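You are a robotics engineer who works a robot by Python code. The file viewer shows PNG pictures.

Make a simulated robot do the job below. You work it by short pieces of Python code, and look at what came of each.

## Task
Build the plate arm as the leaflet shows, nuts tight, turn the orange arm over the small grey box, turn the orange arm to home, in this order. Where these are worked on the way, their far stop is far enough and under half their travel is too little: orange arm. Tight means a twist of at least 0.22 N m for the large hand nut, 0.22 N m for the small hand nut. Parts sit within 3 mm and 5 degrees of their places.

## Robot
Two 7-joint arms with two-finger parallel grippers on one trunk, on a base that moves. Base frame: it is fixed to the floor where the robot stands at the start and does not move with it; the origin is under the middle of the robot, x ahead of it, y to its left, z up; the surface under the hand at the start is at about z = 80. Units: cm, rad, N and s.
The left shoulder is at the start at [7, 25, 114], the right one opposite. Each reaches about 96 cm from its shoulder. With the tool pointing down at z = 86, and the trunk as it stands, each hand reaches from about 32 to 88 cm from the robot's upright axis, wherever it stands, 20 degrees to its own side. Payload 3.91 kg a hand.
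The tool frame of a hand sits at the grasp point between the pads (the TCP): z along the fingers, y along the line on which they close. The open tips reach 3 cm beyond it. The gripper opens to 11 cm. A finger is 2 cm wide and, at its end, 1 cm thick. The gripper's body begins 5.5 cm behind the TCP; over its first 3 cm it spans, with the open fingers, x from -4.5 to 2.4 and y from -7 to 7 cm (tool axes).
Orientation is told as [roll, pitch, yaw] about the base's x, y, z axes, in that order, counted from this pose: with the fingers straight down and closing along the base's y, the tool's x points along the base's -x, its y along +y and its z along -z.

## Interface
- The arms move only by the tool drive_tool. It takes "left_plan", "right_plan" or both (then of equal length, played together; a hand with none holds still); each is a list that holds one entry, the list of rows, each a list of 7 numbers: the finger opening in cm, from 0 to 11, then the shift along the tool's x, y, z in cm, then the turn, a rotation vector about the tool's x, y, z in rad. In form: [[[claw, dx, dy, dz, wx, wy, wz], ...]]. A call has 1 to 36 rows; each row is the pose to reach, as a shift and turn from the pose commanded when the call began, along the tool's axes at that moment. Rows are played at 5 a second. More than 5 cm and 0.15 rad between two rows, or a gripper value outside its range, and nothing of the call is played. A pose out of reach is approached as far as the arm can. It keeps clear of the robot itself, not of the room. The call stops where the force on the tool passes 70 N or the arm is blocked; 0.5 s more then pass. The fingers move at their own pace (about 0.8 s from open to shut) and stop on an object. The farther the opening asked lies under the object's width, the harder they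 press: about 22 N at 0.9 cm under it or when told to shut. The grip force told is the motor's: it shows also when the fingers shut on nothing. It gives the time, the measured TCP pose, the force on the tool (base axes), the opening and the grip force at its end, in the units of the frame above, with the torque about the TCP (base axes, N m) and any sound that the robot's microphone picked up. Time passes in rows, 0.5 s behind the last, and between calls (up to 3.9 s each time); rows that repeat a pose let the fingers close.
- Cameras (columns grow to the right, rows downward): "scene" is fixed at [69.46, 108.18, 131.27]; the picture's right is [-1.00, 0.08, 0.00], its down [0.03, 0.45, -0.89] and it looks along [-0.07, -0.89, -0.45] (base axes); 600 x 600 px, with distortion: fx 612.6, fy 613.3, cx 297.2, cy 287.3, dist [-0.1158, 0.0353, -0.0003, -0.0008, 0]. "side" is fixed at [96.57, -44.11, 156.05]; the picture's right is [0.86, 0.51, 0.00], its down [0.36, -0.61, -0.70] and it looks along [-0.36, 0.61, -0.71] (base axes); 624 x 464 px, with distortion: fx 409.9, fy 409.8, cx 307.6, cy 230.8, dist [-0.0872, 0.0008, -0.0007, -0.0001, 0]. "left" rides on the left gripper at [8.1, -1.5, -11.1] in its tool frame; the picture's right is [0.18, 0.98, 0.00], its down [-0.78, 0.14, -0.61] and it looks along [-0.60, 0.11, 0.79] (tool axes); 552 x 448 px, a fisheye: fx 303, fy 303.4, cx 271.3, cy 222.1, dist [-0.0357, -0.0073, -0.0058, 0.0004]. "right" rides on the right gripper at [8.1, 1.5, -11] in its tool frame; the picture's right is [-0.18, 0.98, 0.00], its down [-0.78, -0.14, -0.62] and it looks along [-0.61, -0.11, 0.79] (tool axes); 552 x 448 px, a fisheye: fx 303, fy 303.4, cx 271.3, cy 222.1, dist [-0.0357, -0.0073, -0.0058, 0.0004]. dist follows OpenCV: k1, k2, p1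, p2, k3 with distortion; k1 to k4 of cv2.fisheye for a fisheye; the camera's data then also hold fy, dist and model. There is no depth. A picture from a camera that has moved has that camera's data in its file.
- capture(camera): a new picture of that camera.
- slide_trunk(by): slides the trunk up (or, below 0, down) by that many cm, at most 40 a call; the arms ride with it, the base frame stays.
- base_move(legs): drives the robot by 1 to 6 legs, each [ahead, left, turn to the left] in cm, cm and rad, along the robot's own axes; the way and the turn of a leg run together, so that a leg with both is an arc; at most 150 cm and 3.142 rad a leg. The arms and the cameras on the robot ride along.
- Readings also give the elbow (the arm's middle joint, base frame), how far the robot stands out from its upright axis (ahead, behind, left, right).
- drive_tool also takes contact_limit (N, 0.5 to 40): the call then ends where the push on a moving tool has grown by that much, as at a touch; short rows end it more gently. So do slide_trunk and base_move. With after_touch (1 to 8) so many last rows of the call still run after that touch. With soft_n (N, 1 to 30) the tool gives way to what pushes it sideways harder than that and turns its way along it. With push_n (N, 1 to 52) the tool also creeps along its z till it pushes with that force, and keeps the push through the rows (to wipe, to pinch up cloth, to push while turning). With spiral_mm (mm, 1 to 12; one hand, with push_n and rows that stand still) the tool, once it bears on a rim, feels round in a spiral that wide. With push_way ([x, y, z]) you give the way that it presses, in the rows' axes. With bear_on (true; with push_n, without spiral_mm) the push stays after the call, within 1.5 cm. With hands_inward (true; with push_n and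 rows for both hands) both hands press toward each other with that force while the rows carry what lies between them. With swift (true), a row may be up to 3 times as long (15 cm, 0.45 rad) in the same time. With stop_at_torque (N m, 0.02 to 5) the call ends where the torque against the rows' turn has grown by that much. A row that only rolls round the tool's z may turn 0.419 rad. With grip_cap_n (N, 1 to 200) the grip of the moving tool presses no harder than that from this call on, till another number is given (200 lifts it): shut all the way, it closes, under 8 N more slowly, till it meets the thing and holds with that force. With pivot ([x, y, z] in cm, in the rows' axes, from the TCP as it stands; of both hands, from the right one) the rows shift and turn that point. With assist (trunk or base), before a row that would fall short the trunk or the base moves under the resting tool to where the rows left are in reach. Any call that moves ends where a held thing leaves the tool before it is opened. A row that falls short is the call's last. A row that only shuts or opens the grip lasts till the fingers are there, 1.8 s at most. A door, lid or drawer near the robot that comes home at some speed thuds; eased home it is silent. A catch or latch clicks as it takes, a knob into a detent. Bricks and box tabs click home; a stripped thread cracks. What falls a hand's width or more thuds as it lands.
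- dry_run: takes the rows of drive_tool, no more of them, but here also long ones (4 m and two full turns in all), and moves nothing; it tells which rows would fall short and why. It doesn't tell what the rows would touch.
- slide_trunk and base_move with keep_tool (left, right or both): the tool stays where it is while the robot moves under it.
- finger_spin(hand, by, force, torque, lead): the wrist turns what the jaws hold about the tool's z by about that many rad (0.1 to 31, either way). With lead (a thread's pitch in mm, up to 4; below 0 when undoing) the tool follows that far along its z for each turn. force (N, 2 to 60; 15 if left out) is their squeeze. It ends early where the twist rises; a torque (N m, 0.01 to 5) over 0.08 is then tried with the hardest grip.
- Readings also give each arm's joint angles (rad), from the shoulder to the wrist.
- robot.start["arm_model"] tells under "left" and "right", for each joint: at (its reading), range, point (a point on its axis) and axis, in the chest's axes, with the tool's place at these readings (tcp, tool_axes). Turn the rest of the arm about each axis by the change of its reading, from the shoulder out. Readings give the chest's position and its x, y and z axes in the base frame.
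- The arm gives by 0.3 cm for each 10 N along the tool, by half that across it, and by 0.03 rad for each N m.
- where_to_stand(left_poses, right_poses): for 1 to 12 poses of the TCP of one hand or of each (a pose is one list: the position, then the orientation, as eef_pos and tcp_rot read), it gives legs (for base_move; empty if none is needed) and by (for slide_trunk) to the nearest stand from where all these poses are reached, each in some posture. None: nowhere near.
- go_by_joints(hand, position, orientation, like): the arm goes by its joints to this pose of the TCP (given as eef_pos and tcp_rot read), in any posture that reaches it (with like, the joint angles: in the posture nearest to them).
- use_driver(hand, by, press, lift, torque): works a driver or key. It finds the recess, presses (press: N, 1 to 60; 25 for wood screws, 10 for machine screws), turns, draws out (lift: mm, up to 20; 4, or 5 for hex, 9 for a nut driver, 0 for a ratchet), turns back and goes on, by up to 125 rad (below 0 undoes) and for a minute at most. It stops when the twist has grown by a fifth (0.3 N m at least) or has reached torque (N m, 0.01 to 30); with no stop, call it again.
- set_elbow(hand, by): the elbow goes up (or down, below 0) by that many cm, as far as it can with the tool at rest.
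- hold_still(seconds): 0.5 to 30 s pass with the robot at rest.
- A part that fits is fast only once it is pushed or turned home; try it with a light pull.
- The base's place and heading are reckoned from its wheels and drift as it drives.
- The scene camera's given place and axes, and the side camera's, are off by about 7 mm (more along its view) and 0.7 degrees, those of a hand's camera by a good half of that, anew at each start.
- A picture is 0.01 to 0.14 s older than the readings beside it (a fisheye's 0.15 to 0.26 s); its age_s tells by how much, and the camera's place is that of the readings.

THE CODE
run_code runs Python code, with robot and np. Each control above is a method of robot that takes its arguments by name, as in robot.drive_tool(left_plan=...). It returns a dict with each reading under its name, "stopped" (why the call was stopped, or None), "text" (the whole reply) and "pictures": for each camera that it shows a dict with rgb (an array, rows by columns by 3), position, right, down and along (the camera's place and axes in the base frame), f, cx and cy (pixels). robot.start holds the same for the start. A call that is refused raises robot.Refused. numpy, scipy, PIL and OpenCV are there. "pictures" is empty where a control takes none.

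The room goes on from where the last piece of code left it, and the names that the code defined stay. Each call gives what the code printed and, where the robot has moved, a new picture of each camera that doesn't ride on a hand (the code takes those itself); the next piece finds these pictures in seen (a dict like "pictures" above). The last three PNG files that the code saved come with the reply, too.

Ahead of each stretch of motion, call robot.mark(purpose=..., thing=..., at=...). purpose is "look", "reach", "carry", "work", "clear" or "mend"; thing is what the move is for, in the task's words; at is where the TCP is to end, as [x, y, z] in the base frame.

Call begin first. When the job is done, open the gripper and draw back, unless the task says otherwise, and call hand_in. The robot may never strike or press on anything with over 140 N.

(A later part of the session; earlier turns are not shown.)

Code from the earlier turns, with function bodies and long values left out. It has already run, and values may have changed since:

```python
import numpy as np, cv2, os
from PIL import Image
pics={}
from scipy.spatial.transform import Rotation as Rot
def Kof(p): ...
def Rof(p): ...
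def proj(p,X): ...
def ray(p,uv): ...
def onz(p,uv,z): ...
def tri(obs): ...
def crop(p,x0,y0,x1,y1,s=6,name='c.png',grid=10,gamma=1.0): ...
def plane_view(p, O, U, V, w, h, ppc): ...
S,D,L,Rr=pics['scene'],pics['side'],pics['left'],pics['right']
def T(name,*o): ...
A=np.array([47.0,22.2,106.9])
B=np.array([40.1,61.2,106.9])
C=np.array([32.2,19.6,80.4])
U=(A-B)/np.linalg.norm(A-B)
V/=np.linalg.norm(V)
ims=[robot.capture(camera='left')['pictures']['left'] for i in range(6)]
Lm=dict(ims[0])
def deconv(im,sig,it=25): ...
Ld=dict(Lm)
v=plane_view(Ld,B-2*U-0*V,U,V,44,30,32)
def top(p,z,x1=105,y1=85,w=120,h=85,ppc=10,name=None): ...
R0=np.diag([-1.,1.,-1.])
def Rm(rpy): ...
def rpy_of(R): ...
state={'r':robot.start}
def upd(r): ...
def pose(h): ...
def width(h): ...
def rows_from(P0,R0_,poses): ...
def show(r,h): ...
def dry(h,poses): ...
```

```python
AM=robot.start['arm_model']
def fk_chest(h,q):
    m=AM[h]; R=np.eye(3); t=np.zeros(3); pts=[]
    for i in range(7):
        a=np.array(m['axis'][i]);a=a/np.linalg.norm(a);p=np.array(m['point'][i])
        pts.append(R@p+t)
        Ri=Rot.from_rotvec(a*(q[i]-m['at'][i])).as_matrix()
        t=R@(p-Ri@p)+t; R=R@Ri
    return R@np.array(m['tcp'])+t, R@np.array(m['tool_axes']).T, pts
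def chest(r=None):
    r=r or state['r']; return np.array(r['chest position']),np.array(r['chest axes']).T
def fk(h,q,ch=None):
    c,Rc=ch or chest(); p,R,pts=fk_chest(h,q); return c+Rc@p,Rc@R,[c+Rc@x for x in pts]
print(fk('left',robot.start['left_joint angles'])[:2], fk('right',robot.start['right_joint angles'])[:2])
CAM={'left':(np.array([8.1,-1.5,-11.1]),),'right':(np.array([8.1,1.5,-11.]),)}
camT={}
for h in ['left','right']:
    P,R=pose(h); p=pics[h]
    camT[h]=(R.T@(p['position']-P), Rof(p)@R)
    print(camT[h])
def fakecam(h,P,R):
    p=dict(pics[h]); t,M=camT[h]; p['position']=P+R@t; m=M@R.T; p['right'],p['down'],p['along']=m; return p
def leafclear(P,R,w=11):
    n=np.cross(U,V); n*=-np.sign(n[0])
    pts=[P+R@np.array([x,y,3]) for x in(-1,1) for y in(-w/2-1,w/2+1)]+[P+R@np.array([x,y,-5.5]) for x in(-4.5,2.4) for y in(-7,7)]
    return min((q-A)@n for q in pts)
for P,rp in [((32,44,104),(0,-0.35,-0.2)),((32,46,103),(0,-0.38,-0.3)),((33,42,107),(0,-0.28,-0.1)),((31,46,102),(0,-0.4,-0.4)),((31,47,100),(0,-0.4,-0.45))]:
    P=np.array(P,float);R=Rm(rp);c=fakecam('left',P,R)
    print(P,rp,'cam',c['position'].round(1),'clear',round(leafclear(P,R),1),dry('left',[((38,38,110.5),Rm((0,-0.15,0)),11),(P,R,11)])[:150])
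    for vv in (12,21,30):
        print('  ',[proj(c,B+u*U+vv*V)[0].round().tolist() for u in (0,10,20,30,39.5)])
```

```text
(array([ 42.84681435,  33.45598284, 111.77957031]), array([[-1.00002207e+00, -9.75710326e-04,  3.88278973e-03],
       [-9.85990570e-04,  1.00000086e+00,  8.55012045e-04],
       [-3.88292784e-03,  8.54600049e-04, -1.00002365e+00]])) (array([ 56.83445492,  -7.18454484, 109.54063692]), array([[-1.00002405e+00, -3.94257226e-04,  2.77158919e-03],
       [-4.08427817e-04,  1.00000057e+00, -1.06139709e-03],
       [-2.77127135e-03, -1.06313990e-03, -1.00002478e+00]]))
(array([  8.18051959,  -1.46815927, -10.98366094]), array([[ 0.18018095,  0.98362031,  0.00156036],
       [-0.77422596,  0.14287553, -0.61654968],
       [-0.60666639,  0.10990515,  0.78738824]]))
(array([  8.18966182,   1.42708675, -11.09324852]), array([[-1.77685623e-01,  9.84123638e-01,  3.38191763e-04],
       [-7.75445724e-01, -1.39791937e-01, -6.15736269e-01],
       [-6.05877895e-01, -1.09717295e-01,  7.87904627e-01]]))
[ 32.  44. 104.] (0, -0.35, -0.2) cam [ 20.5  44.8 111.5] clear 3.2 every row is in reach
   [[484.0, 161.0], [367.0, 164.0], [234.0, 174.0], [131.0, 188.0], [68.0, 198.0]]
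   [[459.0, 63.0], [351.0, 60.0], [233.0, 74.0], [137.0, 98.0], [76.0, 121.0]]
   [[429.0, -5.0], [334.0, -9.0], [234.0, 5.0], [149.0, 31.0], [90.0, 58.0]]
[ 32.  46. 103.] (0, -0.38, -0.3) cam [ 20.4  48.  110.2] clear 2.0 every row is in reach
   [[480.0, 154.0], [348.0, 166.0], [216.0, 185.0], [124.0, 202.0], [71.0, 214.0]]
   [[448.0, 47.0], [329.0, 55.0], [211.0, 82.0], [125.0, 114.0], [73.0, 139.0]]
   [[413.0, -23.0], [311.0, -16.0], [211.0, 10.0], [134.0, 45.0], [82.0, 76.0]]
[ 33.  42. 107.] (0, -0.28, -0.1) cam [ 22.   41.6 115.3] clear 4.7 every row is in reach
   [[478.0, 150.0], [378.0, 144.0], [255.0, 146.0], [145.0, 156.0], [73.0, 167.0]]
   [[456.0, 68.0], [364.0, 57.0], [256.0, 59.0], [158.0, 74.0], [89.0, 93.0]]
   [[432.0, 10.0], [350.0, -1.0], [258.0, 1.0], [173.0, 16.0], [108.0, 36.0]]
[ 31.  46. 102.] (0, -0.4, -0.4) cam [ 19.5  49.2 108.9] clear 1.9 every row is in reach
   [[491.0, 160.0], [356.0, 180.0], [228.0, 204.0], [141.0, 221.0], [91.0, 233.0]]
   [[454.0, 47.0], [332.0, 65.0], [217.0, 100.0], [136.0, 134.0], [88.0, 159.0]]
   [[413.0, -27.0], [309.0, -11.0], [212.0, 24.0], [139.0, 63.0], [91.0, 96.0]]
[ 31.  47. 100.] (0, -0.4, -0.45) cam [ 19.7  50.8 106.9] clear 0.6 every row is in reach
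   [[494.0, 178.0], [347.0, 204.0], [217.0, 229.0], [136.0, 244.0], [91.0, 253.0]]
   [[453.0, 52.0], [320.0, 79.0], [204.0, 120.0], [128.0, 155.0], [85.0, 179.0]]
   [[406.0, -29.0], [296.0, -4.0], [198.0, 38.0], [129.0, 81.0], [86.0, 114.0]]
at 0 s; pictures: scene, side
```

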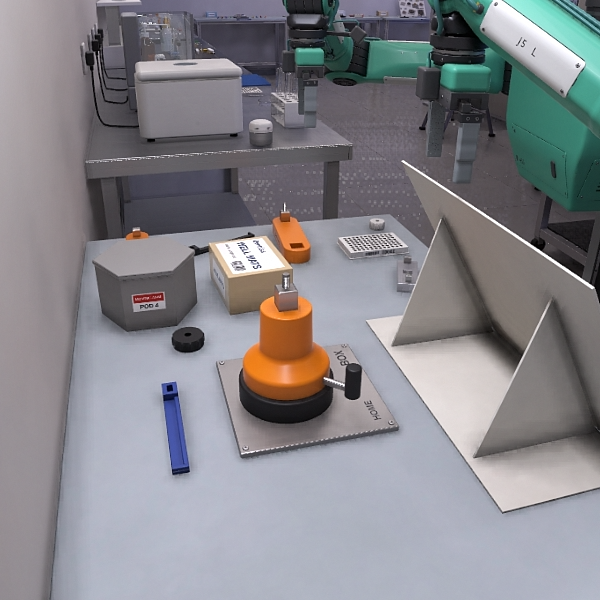

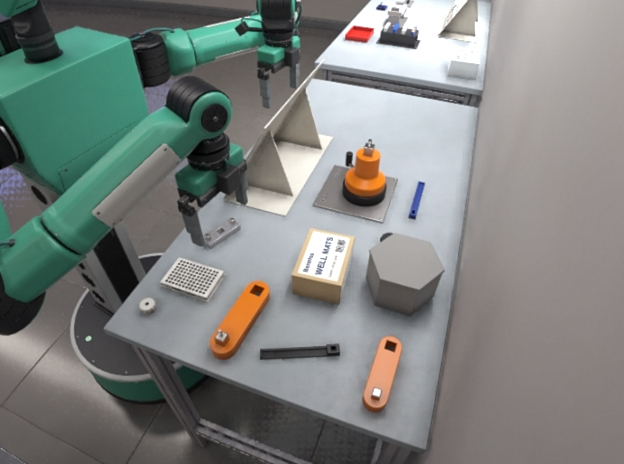

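```python
from scipy.spatial.transform import Slerp
from scipy.interpolate import PchipInterpolator
def path(P0,R0_,w0,wps,v=4.0,wv=0.13,ease=True,nmin=2):
    # smooth path through waypoints [(P,R,w)], returns pose list
    Ps=[np.array(P0,float)]+[np.array(w[0],float) for w in wps]; Rs=[R0_]+[w[1] for w in wps]; Ws=[w0]+[w[2] for w in wps]
    s=[0]
    for i in range(1,len(Ps)):
        a=np.linalg.norm(Rot.from_matrix(Rs[i-1].T@Rs[i]).as_rotvec())
        s.append(s[-1]+max(np.linalg.norm(Ps[i]-Ps[i-1])/v,a/wv,1e-3))
    s=np.array(s); fP=PchipInterpolator(s,np.array(Ps)); fR=Slerp(s,Rot.from_matrix(Rs))
    n=max(nmin,int(np.ceil(s[-1]))+(2 if ease else 0))
    while True:
        wt=np.ones(n)
        if ease and n>=4: wt[0]=0.5; wt[-1]=0.3; wt[-2]=0.7
        ss=np.minimum(np.cumsum(wt)/wt.sum()*s[-1],s[-1])
        out=[(fP(x),fR(x).as_matrix(),float(np.interp(x,s,Ws))) for x in ss]
        pp=[(Ps[0],Rs[0],0)]+out
        ok=all(np.linalg.norm(pp[i+1][0]-pp[i][0])<4.9 and np.linalg.norm(Rot.from_matrix(pp[i][1].T@pp[i+1][1]).as_rotvec())<0.145 for i in range(n))
        if ok: return out
        n+=1
def move(h,wps,v=4.0,wv=0.13,w0=None,ease=True,nmin=2,hold=0,check=True,base=None,**kw):
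    P0,Rr0=base or pose(h)
    ps=path(P0,Rr0,wps[0][2] if w0 is None else w0,wps,v,wv,ease,nmin)
    ps+= [ps[-1]]*hold
    assert len(ps)<=36,len(ps)
    rows=rows_from(P0,Rr0,ps)
    if check:
        t=robot.dry_run(**{h+'_plan':[rows]})['text']
        if 'every row is in reach' not in t: print('NOT MOVED:',t); return None
    r=upd(robot.drive_tool(**{h+'_plan':[rows]},**kw)); show(r,h); return r
def cap(c,n=1):
    ims=[robot.capture(camera=c)['pictures'][c] for i in range(n)]
    p=dict(ims[0]); p['rgb']=np.mean([i['rgb'] for i in ims],0).round().astype(np.uint8); return p
P=np.array([31.8,43.5,104.]);R=Rm((0,-0.24,-0.2));c=fakecam('left',P,R)
print(leafclear(P,R),[proj(c,B+u*U+30*V)[0].round().tolist() for u in (0,10,20,30,39.5)])
wps=[((37,38.5,110.8),Rm((0,-0.12,-0.08)),11),(P,R,11)]
print([round(leafclear(p,r),1) for p,r,w in path(*pose('left'),11,wps)])
robot.mark(purpose='look',thing='leaflet',at=P.tolist())
r=move('left',wps)
if r:
    L1=cap('left',6)
    Ld=dict(L1); Ld['rgb']=deconv(L1['rgb'],1.1,20)
    Image.fromarray(plane_view(Ld,B-2*U+0*V,U,V,44,33,32)).save('a.png')
```

```text
3.6064845977175746 [[422.0, 14.0], [332.0, 13.0], [236.0, 27.0], [153.0, 51.0], [93.0, 77.0]]
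[np.float64(1.3), np.float64(2.9), np.float64(4.1), np.float64(4.6), np.float64(4.4), np.float64(3.9), np.float64(3.6)]
t 2.5 stopped None
  eef_pos [31.7, 43.42, 104.18];  tcp_rot [-0.003, -0.243, -0.201];  wrist_force [0.7, 0.4, 0.4];  wrist_torque [0.03, 0.04, -0.01];  width 11.01;  gripper_force 0.0;  joint angles [1.438, 1.906, -1.121, 2.478, 1.761, -1.506, 0.4];  elbow [-3.97, 63.28, 115.96];
at 2 s; pictures: scene, side, a.png
```

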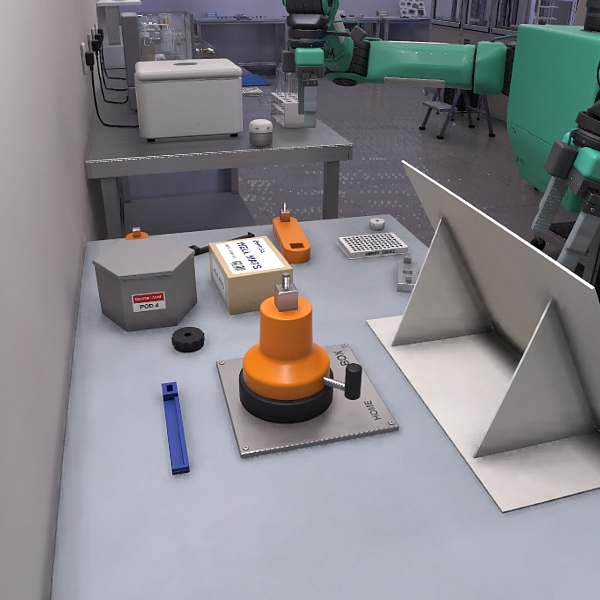

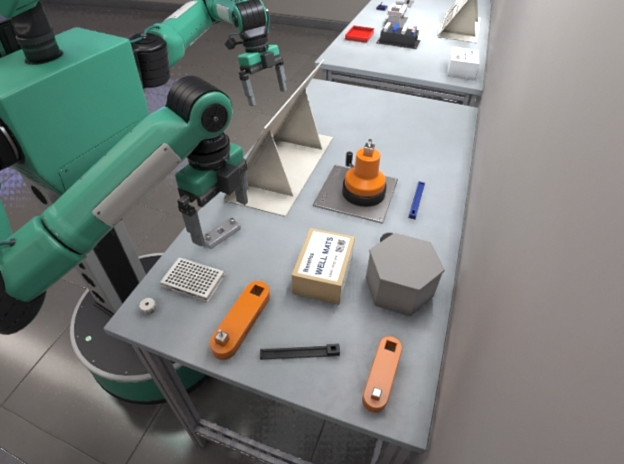

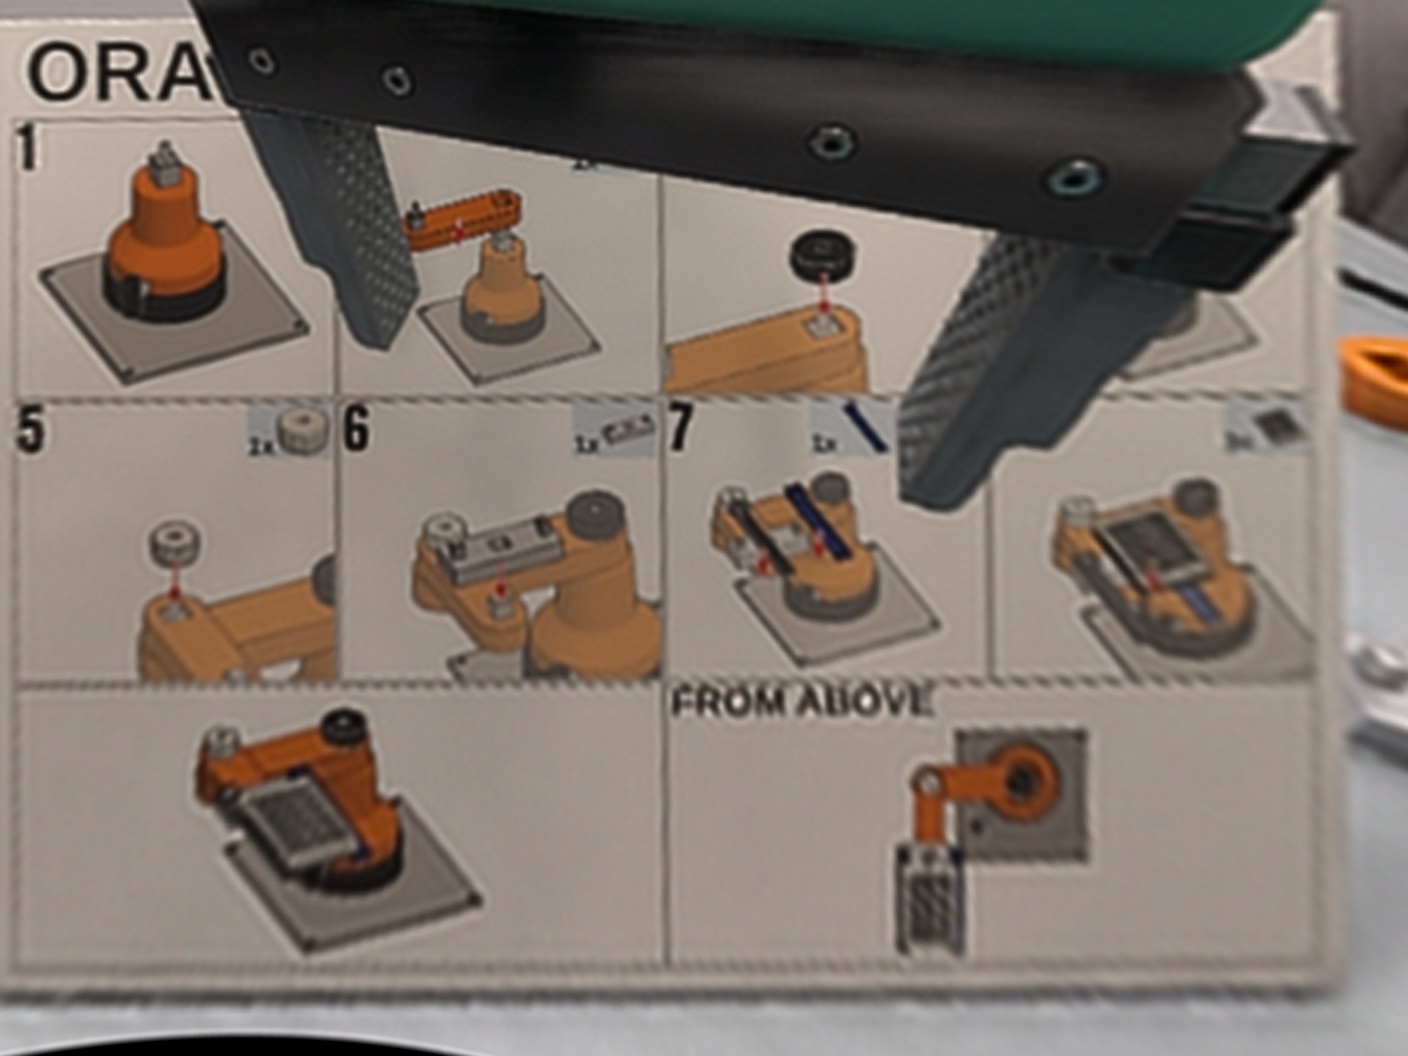

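```python
L1=cap('left',16)
Ld=dict(L1); Ld['rgb']=deconv(L1['rgb'],1.1,40)
Image.fromarray(plane_view(Ld,B+23*U+21.5*V,U,V,12,10,100)).save('a.png')
Image.fromarray(plane_view(Ld,B+2*U+21*V,U,V,13,10,100)).save('b.png')
Image.fromarray(plane_view(Ld,B+8*U+12*V,U,V,32,10,48)).save('c.png')
```

```text
at 2 s; pictures: a.png, b.png, c.png
```

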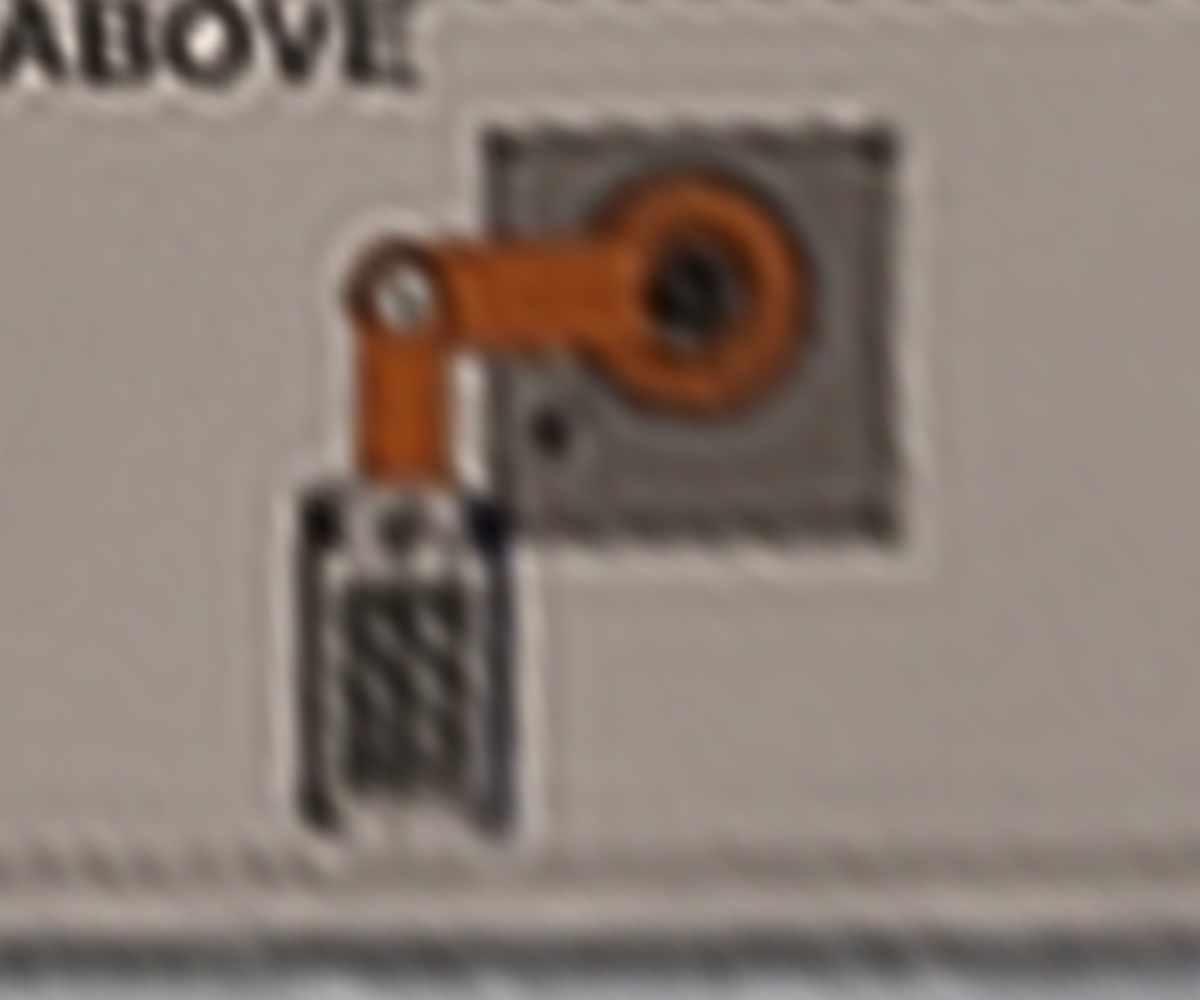

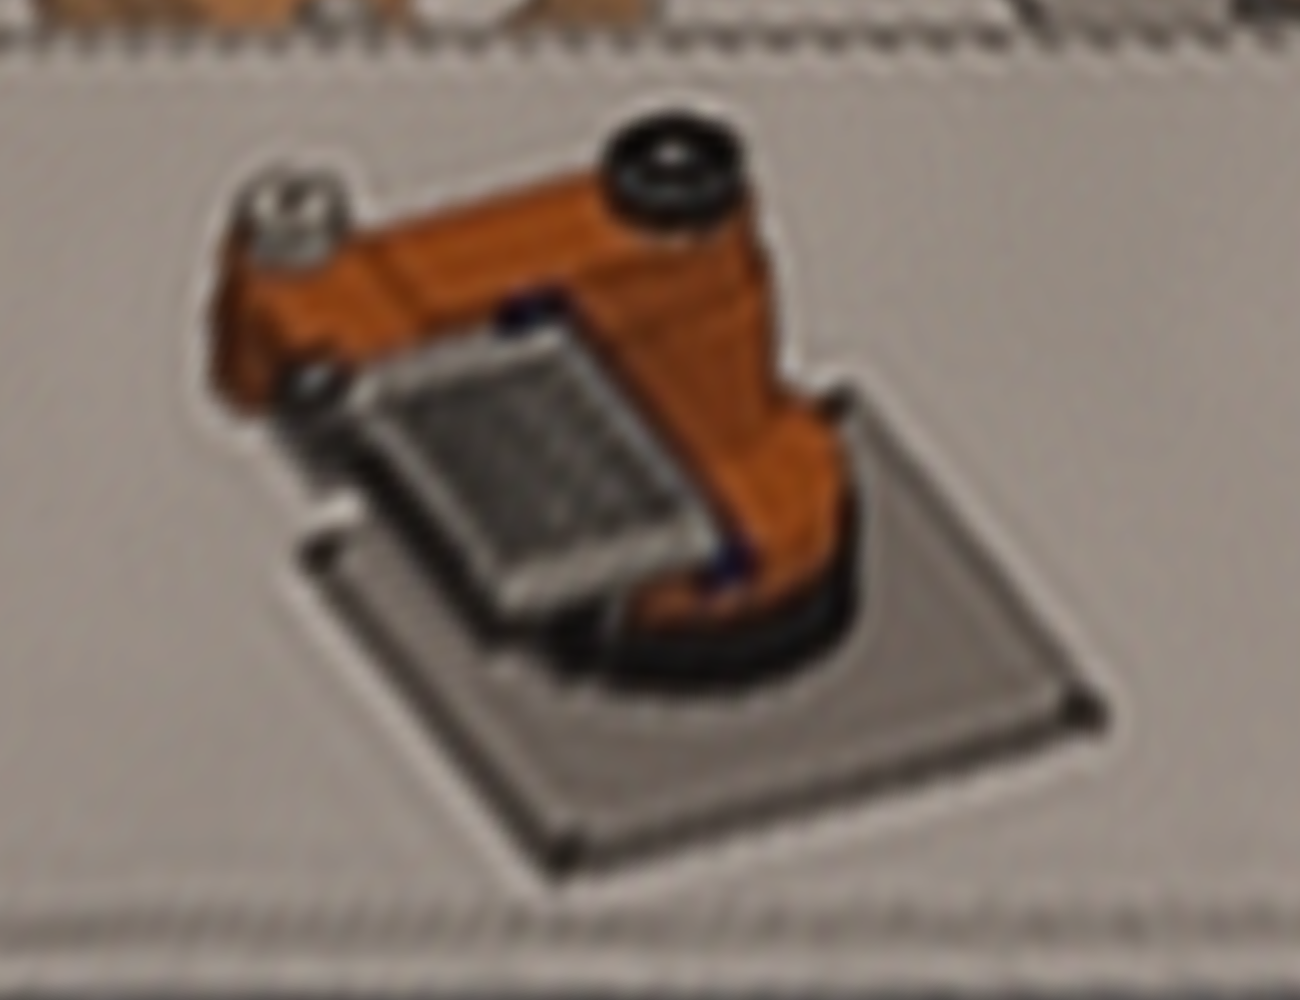

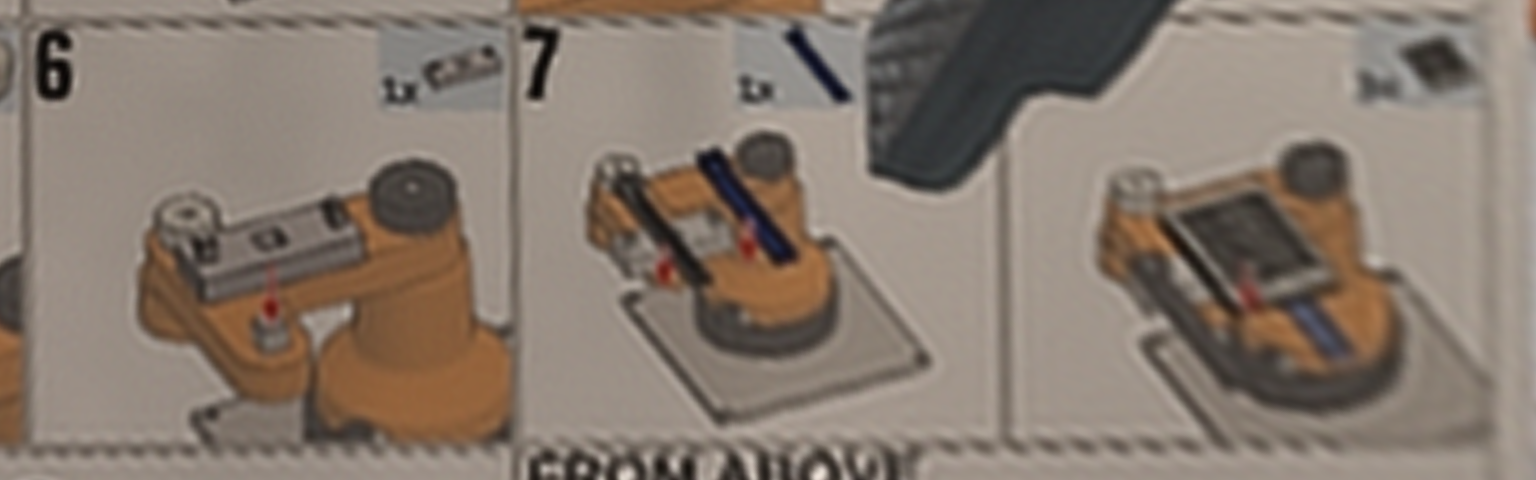

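```python
S=cap('scene',8);D=cap('side',8);Rr=cap('right',8)
crop(Rr,170,0,400,280,5,'a.png',10)
crop(Rr,330,0,552,240,5,'b.png',10)
crop(L1,0,0,200,260,5,'c.png',10);
```

```text
at 2 s; pictures: a.png, b.png, c.png
```

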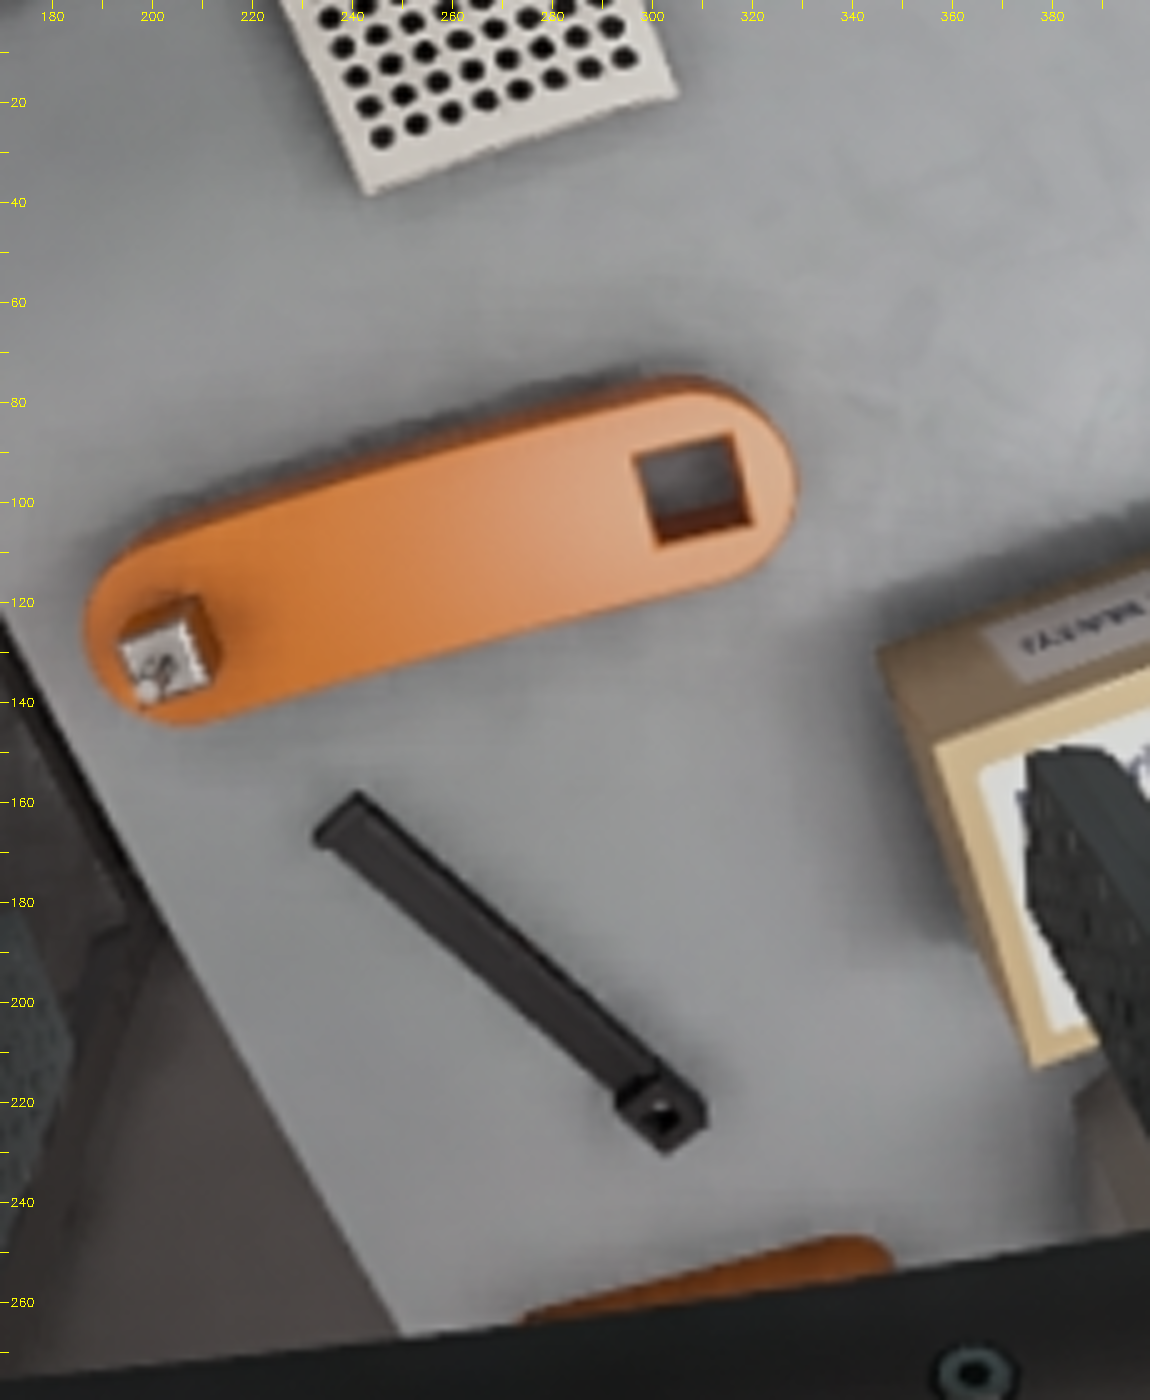

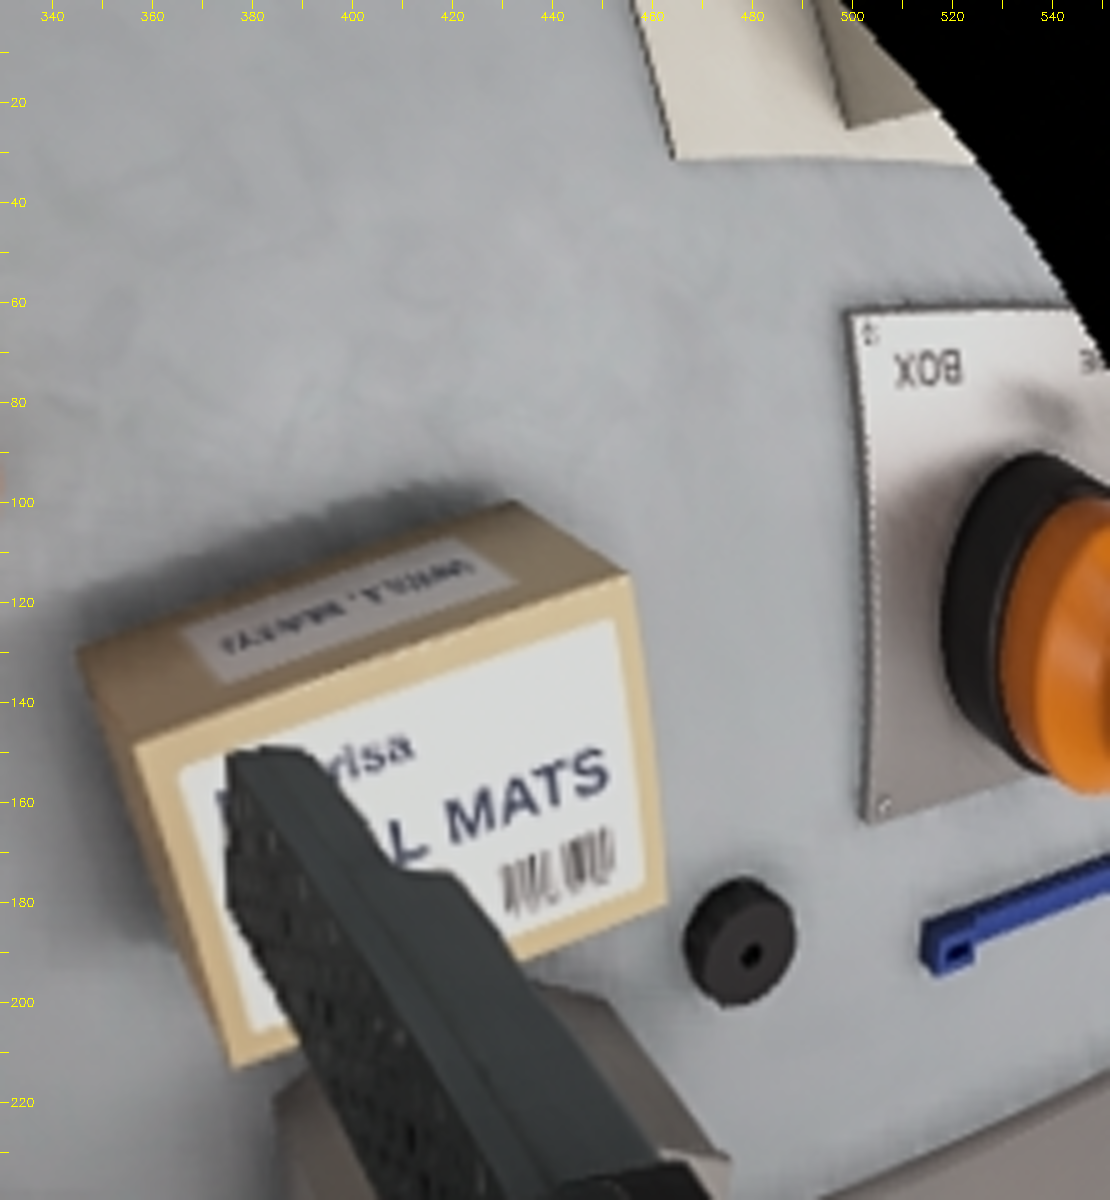

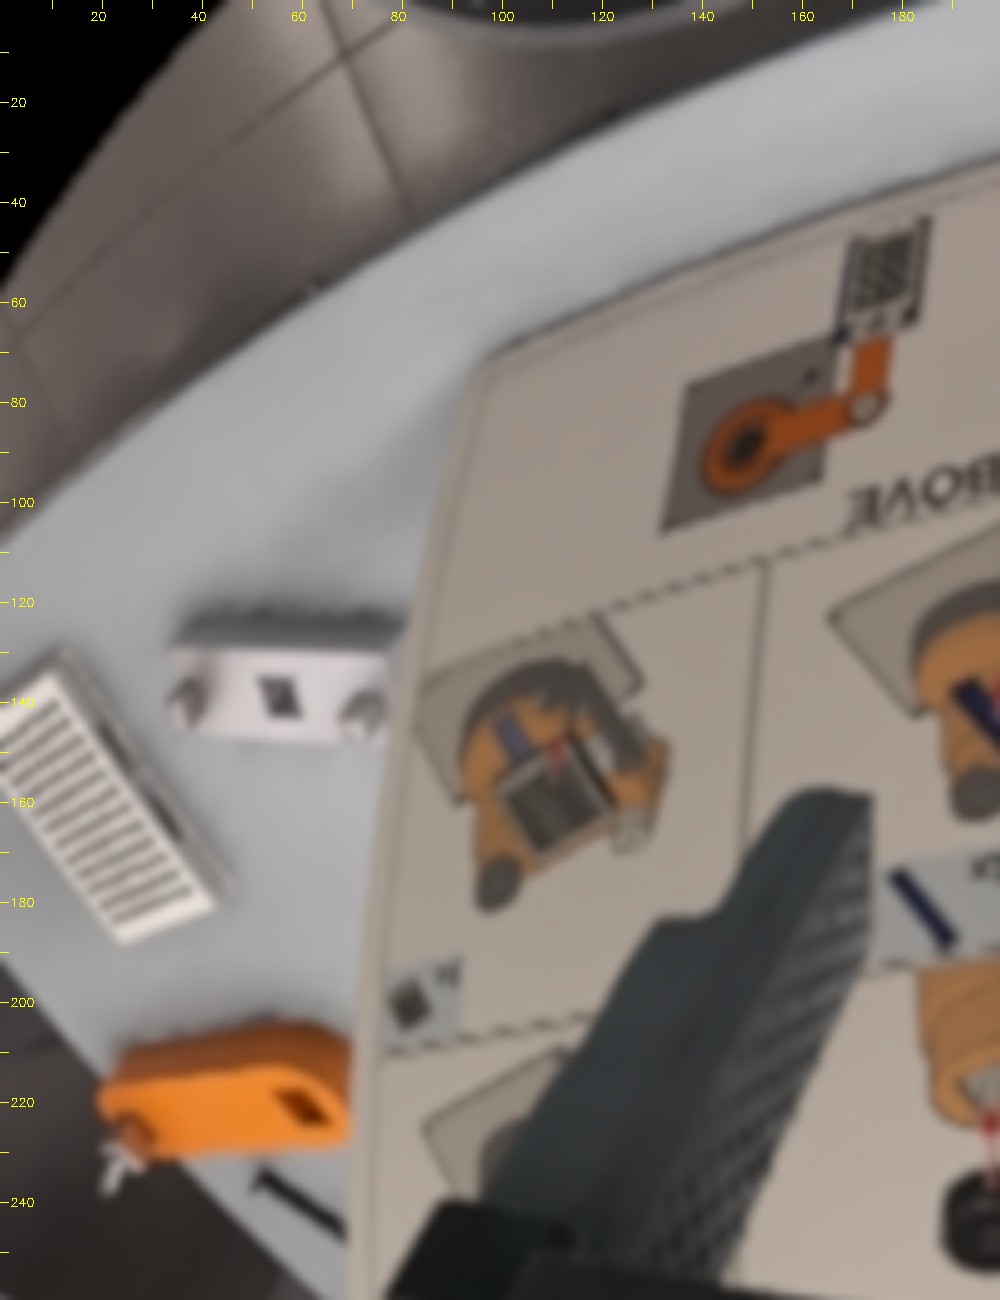

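```python
from scipy.optimize import least_squares
def cp(x0,y0,s): return lambda X,Y:(x0+X/s-.5,y0+Y/s-.5)
views={'S':('scene',S),'D':('side',D),'R0':('right',Rr),'L0':('left',Lm),'L1':('left',L1)}
obs=[]
def add(v,f,**k):
    for n,xy in k.items(): obs.append((v,n,f(*xy)))
add('S',cp(150,180,4),b_hl=(236,254),b_ll=(466,225),b_lh=(571,353),b_hh=(315,391),c1=(264,727),c2=(363,1098),c3=(995,985),c4=(787,655),sbr=(864,563),st1=(968,663),ln=(151,618),bh=(79,831),h1=(587,262),s1=(539,92),sn=(909,163),s0=(544,376),ht=(814,750),w_hl=(757,232),w_ll=(970,211),w_lh=(1032,265),w_hh=(806,290))
add('S',lambda x,y:(x,y),ltr=(402,161),sbl=(503,513),st2=(473.5,457.5))
add('D',cp(120,200,4),b_lh=(761,114),b_hh=(939,148),b_hl=(886,341),b_ll=(688,299),bb_ll=(691,374),h1=(549,361),s1=(398,524),sn=(108,414),kh=(853,593),w_lh=(238,231),w_hh=(416,284),w_hl=(348,392),w_ll=(162,329),bh=(1174,47),ch=(401,123))
add('D',cp(200,50,5),c4=(566,775),c1=(913,860),c2=(989,646),c3=(673,576),sbr=(428,830),sbl=(666,436),st1=(465,728),st2=(610,496),s0=(851,452),ht=(747,515),ltr=(325,390))
add('R0',cp(170,0,5),h1=(694,490),s1=(147,691),kh=(662,1116),w_hl=(368,196),w_hh=(679,96))
add('R0',cp(330,0,5),b_ll=(135,746),b_lh=(628,572),b_hh=(667,902),b_hl=(235,1068),bb_ll=(78,654),c4=(850,314),c1=(871,824),sbr=(675,158),st1=(848,128),ln=(751,956),bh=(958,950))
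add('L1',cp(0,0,5),ch=(281,697),h1=(303,1108),s1=(107,1192),w_hl=(125,944),w_hh=(216,907),w_lh=(52,672))
add('L0',cp(0,0,2),ch=(211,106),h1=(114,331),ln=(423,526),ht=(703,414),ltr=(214,372),c1=(486,495),c2=(696,495))
def corr(p,e):
    q=dict(p); Rc=Rof(p); q['position']=p['position']+Rc.T@e[:3]
    m=Rot.from_rotvec(e[3:6]).as_matrix()@Rc; q['right'],q['down'],q['along']=m; return q
camn=['scene','side','right','left']
sig={'scene':[.5,.5,.9,.009,.009,.009],'side':[.5,.5,.9,.009,.009,.009],'right':[.3,.3,.3,.005,.005,.005],'left':[.3,.3,.3,.005,.005,.005]}
def BA(obs,views):
    names=sorted({n for v,n,u in obs})
    X0=[tri([(views[v][1],u) for v,m,u in obs if m==n])[0] for n in names]
    def res(x):
        E={c:x[6*i:6*i+6] for i,c in enumerate(camn)}; X=x[24:].reshape(-1,3)
        cs={v:corr(p,E[c]) for v,(c,p) in views.items()}
        r=[]
        for v in views:
            o=[(names.index(n),u) for vv,n,u in obs if vv==v]
            if o: r.append(((proj(cs[v],X[[i for i,u in o]])-np.array([u for i,u in o]))/0.5).ravel())
        r+= [E[c]/np.array(sig[c]) for c in camn]
        return np.concatenate(r)
    s=least_squares(res,np.concatenate([np.zeros(24),np.ravel(X0)]),loss='soft_l1',f_scale=2)
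    E={c:s.x[6*i:6*i+6] for i,c in enumerate(camn)}; X=dict(zip(names,s.x[24:].reshape(-1,3)))
    return E,X
E,X=BA(obs,views)
for c in camn: print(c,E[c].round(4))
for n in X: print(n,X[n].round(2),[(v,(proj(corr(views[v][1],E[views[v][0]]),X[n])[0]-u).round(1).tolist()) for v,m,u in obs if m==n])
```

```text
scene [ 0.7028  0.8767  1.1012  0.0061 -0.0085  0.004 ]
side [-0.0128  0.1215  0.5167 -0.0037 -0.0006  0.0016]
right [ 1.715e-01  8.930e-02 -1.633e-01 -3.000e-03  1.000e-04 -4.000e-04]
left [-0.1044 -0.1185 -0.3123 -0.0014 -0.0004 -0.0062]
b_hh [72.14 19.25 86.88] [('S', [0.0, 0.0]), ('D', [0.1, -0.1]), ('R0', [-0.1, -0.0])]
b_hl [75.96  4.97 86.93] [('S', [-0.0, -0.1]), ('D', [-0.0, 0.2]), ('R0', [0.1, -0.1])]
b_lh [61.67 16.45 86.88] [('S', [0.1, 0.2]), ('D', [-0.1, -0.4]), ('R0', [-0.2, 0.2])]
b_ll [65.49  2.19 86.89] [('S', [-0.1, -0.0]), ('D', [0.0, -0.0]), ('R0', [-0.0, -0.1])]
bb_ll [65.53  2.15 80.25] [('D', [0.1, -0.1]), ('R0', [-0.1, -0.0])]
bh [79.83 40.76 81.44] [('S', [0.1, 0.0]), ('D', [-0.1, 0.3]), ('R0', [0.2, 0.2])]
c1 [73.96 33.68 80.62] [('S', [0.4, -0.3]), ('D', [0.1, 0.2]), ('R0', [-0.8, 0.2]), ('L0', [0.9, 0.1])]
c2 [70.5  53.35 80.67] [('S', [-0.1, 0.0]), ('D', [0.1, -0.5]), ('L0', [-0.2, -0.3])]
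c3 [51.   49.73 80.63] [('S', [-0.1, 0.0]), ('D', [-0.2, -0.1])]
c4 [54.55 30.25 80.6 ] [('S', [-0.1, 0.1]), ('D', [-0.3, -0.1]), ('R0', [0.0, 0.0])]
ch [39.91  8.57 81.8 ] [('D', [0.7, -0.2]), ('L1', [0.3, -0.2]), ('L0', [-0.7, -0.2])]
h1 [59.37 -2.67 82.77] [('S', [0.4, 0.0]), ('D', [-0.0, 0.0]), ('R0', [0.1, 0.4]), ('L1', [0.4, -0.1]), ('L0', [-0.5, -0.2])]
ht [56.67 47.51 88.21] [('S', [0.4, 0.1]), ('D', [0.0, 0.4]), ('L0', [-0.1, 0.4])]
kh [80.13 -6.04 81.46] [('D', [-0.2, 0.1]), ('R0', [0.2, 0.1])]
ln [78.4  27.75 81.68] [('S', [0.1, 0.2]), ('R0', [0.0, -0.3]), ('L0', [-0.3, 0.5])]
ltr [ 46.24  22.31 106.34] [('S', [-0.2, -0.2]), ('D', [0.1, -0.0]), ('L0', [0.0, -0.1])]
s0 [64.47 41.97 98.23] [('S', [-0.1, 0.1]), ('D', [-0.3, -0.2])]
s1 [ 60.81 -16.63  86.76] [('S', [0.4, -0.2]), ('D', [0.1, 0.1]), ('R0', [0.1, 0.2]), ('L1', [-0.0, -0.3])]
sbl [42.85 64.31 80.17] [('S', [-0.0, 0.0]), ('D', [-0.1, -0.1])]
sbr [50.23 22.95 80.21] [('S', [-0.0, 0.0]), ('D', [-0.1, 0.1]), ('R0', [0.1, 0.0])]
sn [ 40.28 -17.61  81.89] [('S', [0.2, -0.1]), ('D', [0.2, 0.2])]
st1 [47.71 30.96 80.39] [('S', [-0.0, -0.1]), ('D', [0.3, 0.3]), ('R0', [0.2, -0.3])]
st2 [43.29 55.81 80.3 ] [('S', [0.0, -0.0]), ('D', [0.1, 0.1])]
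w_hh [48.83 -1.37 81.55] [('S', [-0.5, 0.0]), ('D', [0.1, -0.1]), ('R0', [-0.2, -0.5]), ('L1', [0.3, 0.2])]
w_hl [50.26 -9.36 81.42] [('S', [-1.2, -0.2]), ('D', [-0.3, -0.1]), ('R0', [0.1, -0.2]), ('L1', [0.0, -0.3])]
w_lh [36.77 -3.65 81.47] [('S', [0.1, 0.6]), ('D', [-0.3, -0.1]), ('L1', [-0.1, 0.4])]
w_ll [ 38.21 -11.52  81.41] [('S', [0.0, -0.0]), ('D', [0.0, 0.0])]
at 2 s; pictures: none, as the robot has not moved
```

```python
def C(p,c): return corr(p,E[c])
Sc,Dc,Rc0,L0c,L1c=C(S,'scene'),C(D,'side'),C(Rr,'right'),C(Lm,'left'),C(L1,'left')
TH=np.radians(10.0); COL=X['s0'][:2].copy()
def Rz2(a): return np.array([[np.cos(a),-np.sin(a)],[np.sin(a),np.cos(a)]])
def toP(p): p=np.atleast_2d(p); return np.c_[(p[:,:2]-COL)@Rz2(TH),p[:,2]]
def frP(x,y,z): return np.r_[COL+Rz2(TH)@np.array([x,y]),z]
for n in ['c1','c2','c3','c4','ltr','sbr','sbl','st1','st2','ht']: print(n,toP(X[n]).round(2))
f=cp(0,0,5)
print('board bottom',toP(onz(L1c,[f(480,368),f(700,262),f(990,160)],80.3)).round(1))
print('table front',toP(onz(L1c,[f(10,530),f(420,215),f(880,15)],80.05)).round(1))
print('table corners',toP(onz(Dc,[(104.5,328),(427,450),(478,108),(312,78)],80.05)).round(1), onz(Dc,[(104.5,328),(427,450),(478,108),(312,78)],80.05).round(1))
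print('strut apex',toP(tri([(Sc,(442,216)),(Dc,(269,130))])[0]).round(1))
print('hex top',toP(onz(Dc,[cp(120,200,4)(*q) for q in [(998,202),(1092,133),(1241,168),(1298,282),(1198,358),(1040,317)]],90)).round(1))
print(tri([(Sc,(93,261)),(Dc,cp(120,200,4)(1298,282))]))
crop(S,340,140,600,520,3,'a.png',20);
```

```text
c1 [[ 7.91 -9.81 80.62]]
c2 [[ 7.92 10.16 80.67]]
c3 [[-11.91   9.98  80.63]]
c4 [[-11.8   -9.81  80.6 ]]
ltr [[-21.36 -16.2  106.34]]
sbr [[-17.32 -16.26  80.21]]
sbl [[-17.41  25.75  80.17]]
st1 [[-18.41  -7.93  80.39]]
st2 [[-18.46  17.31  80.3 ]]
ht [[-6.72  6.81 88.21]]
board bottom [[-36.3 -16.3  80.3]
 [-36.4  -9.   80.3]
 [-36.4  -1.3  80.3]]
table front [[-41.  -39.7  80. ]
 [-41.2 -16.1  80. ]
 [-40.8  -2.7  80. ]]
table corners [[-40.2 -62.5  80. ]
 [ 28.6 -62.6  80. ]
 [ 28.5  66.1  80. ]
 [-39.7  66.7  80. ]] [[ 35.7 -26.5  80. ]
 [103.5 -14.7  80. ]
 [ 81.  112.   80. ]
 [ 13.8 100.7  80. ]]
strut apex [[-24.4  -8.1 100.5]]
hex top [[  8.3 -29.6  90. ]
 [ 12.  -22.6  90. ]
 [ 20.4 -22.4  90. ]
 [ 24.5 -29.6  90. ]
 [ 20.4 -36.3  90. ]
 [ 12.3 -36.5  90. ]]
(array([93.67799157, 17.4243639 , 89.60961954]), [[-0.3, -0.1], [-0.2, 0.0]])
at 2 s; pictures: a.png
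```

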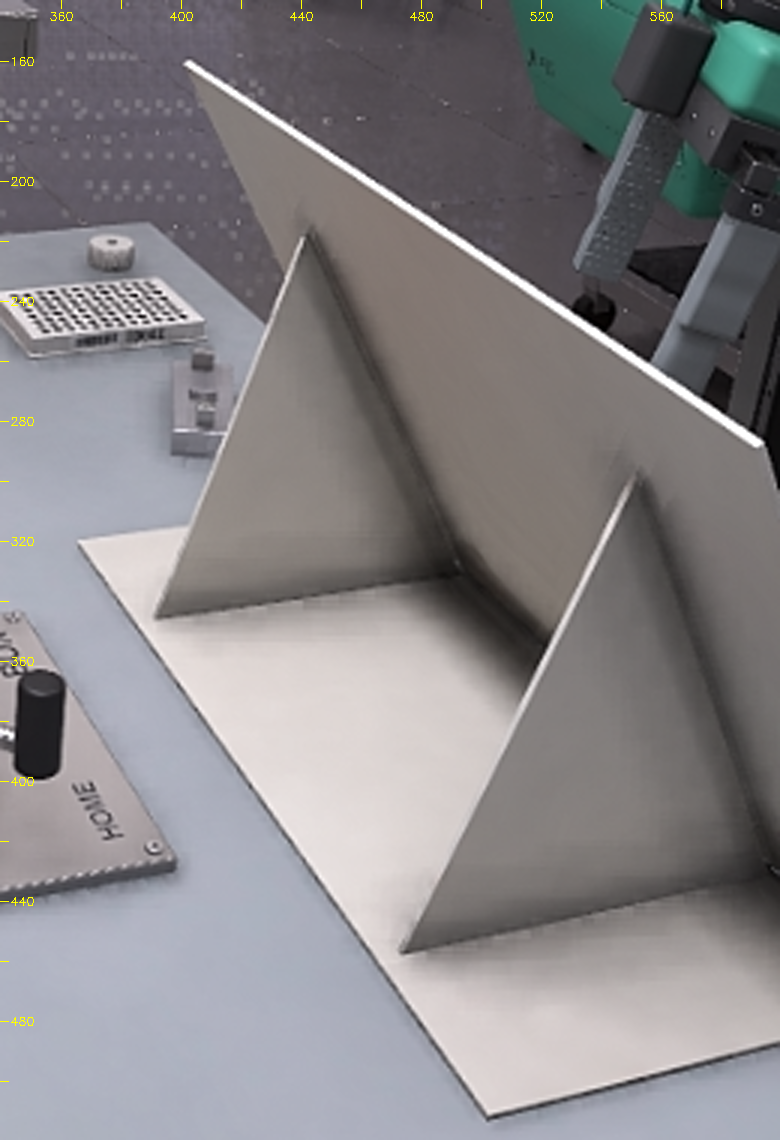

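```python
nB=np.r_[Rz2(TH)@np.array([-0.866,0]),0.5]; A=frP(-21.5,-16.2,106.4)
def bclear(P,R,w=11):
    pts=[P+R@np.array([x,y,3]) for x in(-1,1) for y in(-w/2-1,w/2+1)]
    return np.array([(q-A)@nB for q in pts])
P,R=pose('left'); c=bclear(P,R); print(c)
tgt=P-nB*(c.min()+1.0)
robot.mark(purpose='look',thing='leaflet stand (is it loose?)',at=tgt.tolist())
r=move('left',[(tgt,R,11)],v=0.5,ease=False,contact_limit=3.0)
print(r['text']); print(bclear(*pose('left')))
S2=cap('scene',4);L2=cap('left',2)
crop(S2,340,140,600,520,3,'a.png',20);crop(L2,0,0,552,448,2,'b.png',20);
```

```text
[7.37965973 3.22411274 8.70300584 4.54745885]
t 4.7 stopped stopped in row 9 (left hand): the force on the tool changed by as much as was asked; the commanded pose now lies on the row's line, as far along as the tool got
  eef_pos [34.34, 43.78, 102.44];  tcp_rot [-0.003, -0.245, -0.201];  wrist_force [-0.1, -0.7, 0.0];  wrist_torque [-0.03, 0.0, -0.02];  width 11.01;  gripper_force 0.1;  joint angles [1.389, 1.841, -1.154, 2.428, 1.691, -1.464, 0.407];  elbow [-1.58, 64.09, 116.21];
time: 4.7
left_eef_pos: [34.34, 43.78, 102.44]
left_tcp_rot: [-0.003, -0.245, -0.201]
left_wrist_force: [-0.1, -0.7, 0.0]
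left_wrist_torque: [-0.03, 0.0, -0.02]
left_width: 11.01
left_gripper_force: 0.1
left_joint angles: [1.389, 1.841, -1.154, 2.428, 1.691, -1.464, 0.407]
left_elbow: [-1.58, 64.09, 116.21]
right_eef_pos: [57.44, -7.13, 109.35]
right_tcp_rot: [-0.001, 0.001, 0.001]
right_wrist_force: [0.9, -0.3, 0.6]
right_wrist_torque: [0.01, 0.01, 0.02]
right_width: 11.0
right_gripper_force: 0.1
right_joint angles: [1.545, 0.396, -1.147, 1.655, -1.562, 1.984, -1.887]
right_elbow: [44.79, -38.36, 113.61]
left joints allow a turn about the tool's z of: [3.316, -2.618]
trunk travel left (down, up): [-57.3, 36.7]
robot x, y, heading: [-0.03, -0.21, -0.001]
stands out: [62.4, 29.0, 71.9, 46.6]
chest position: [0.28, 0.11, 113.68]
chest axes: [[1.0, -0.0001, -0.0028], [0.0001, 1.0, -0.0014], [0.0028, 0.0014, 1.0]]
stopped in row 9 (left hand): the force on the tool changed by as much as was asked; the commanded pose now lies on the row's line, as far along as the tool got
[4.20143578 0.04583723 5.5220626  1.36646404]
at 5 s; pictures: scene, side, a.png, b.png
```

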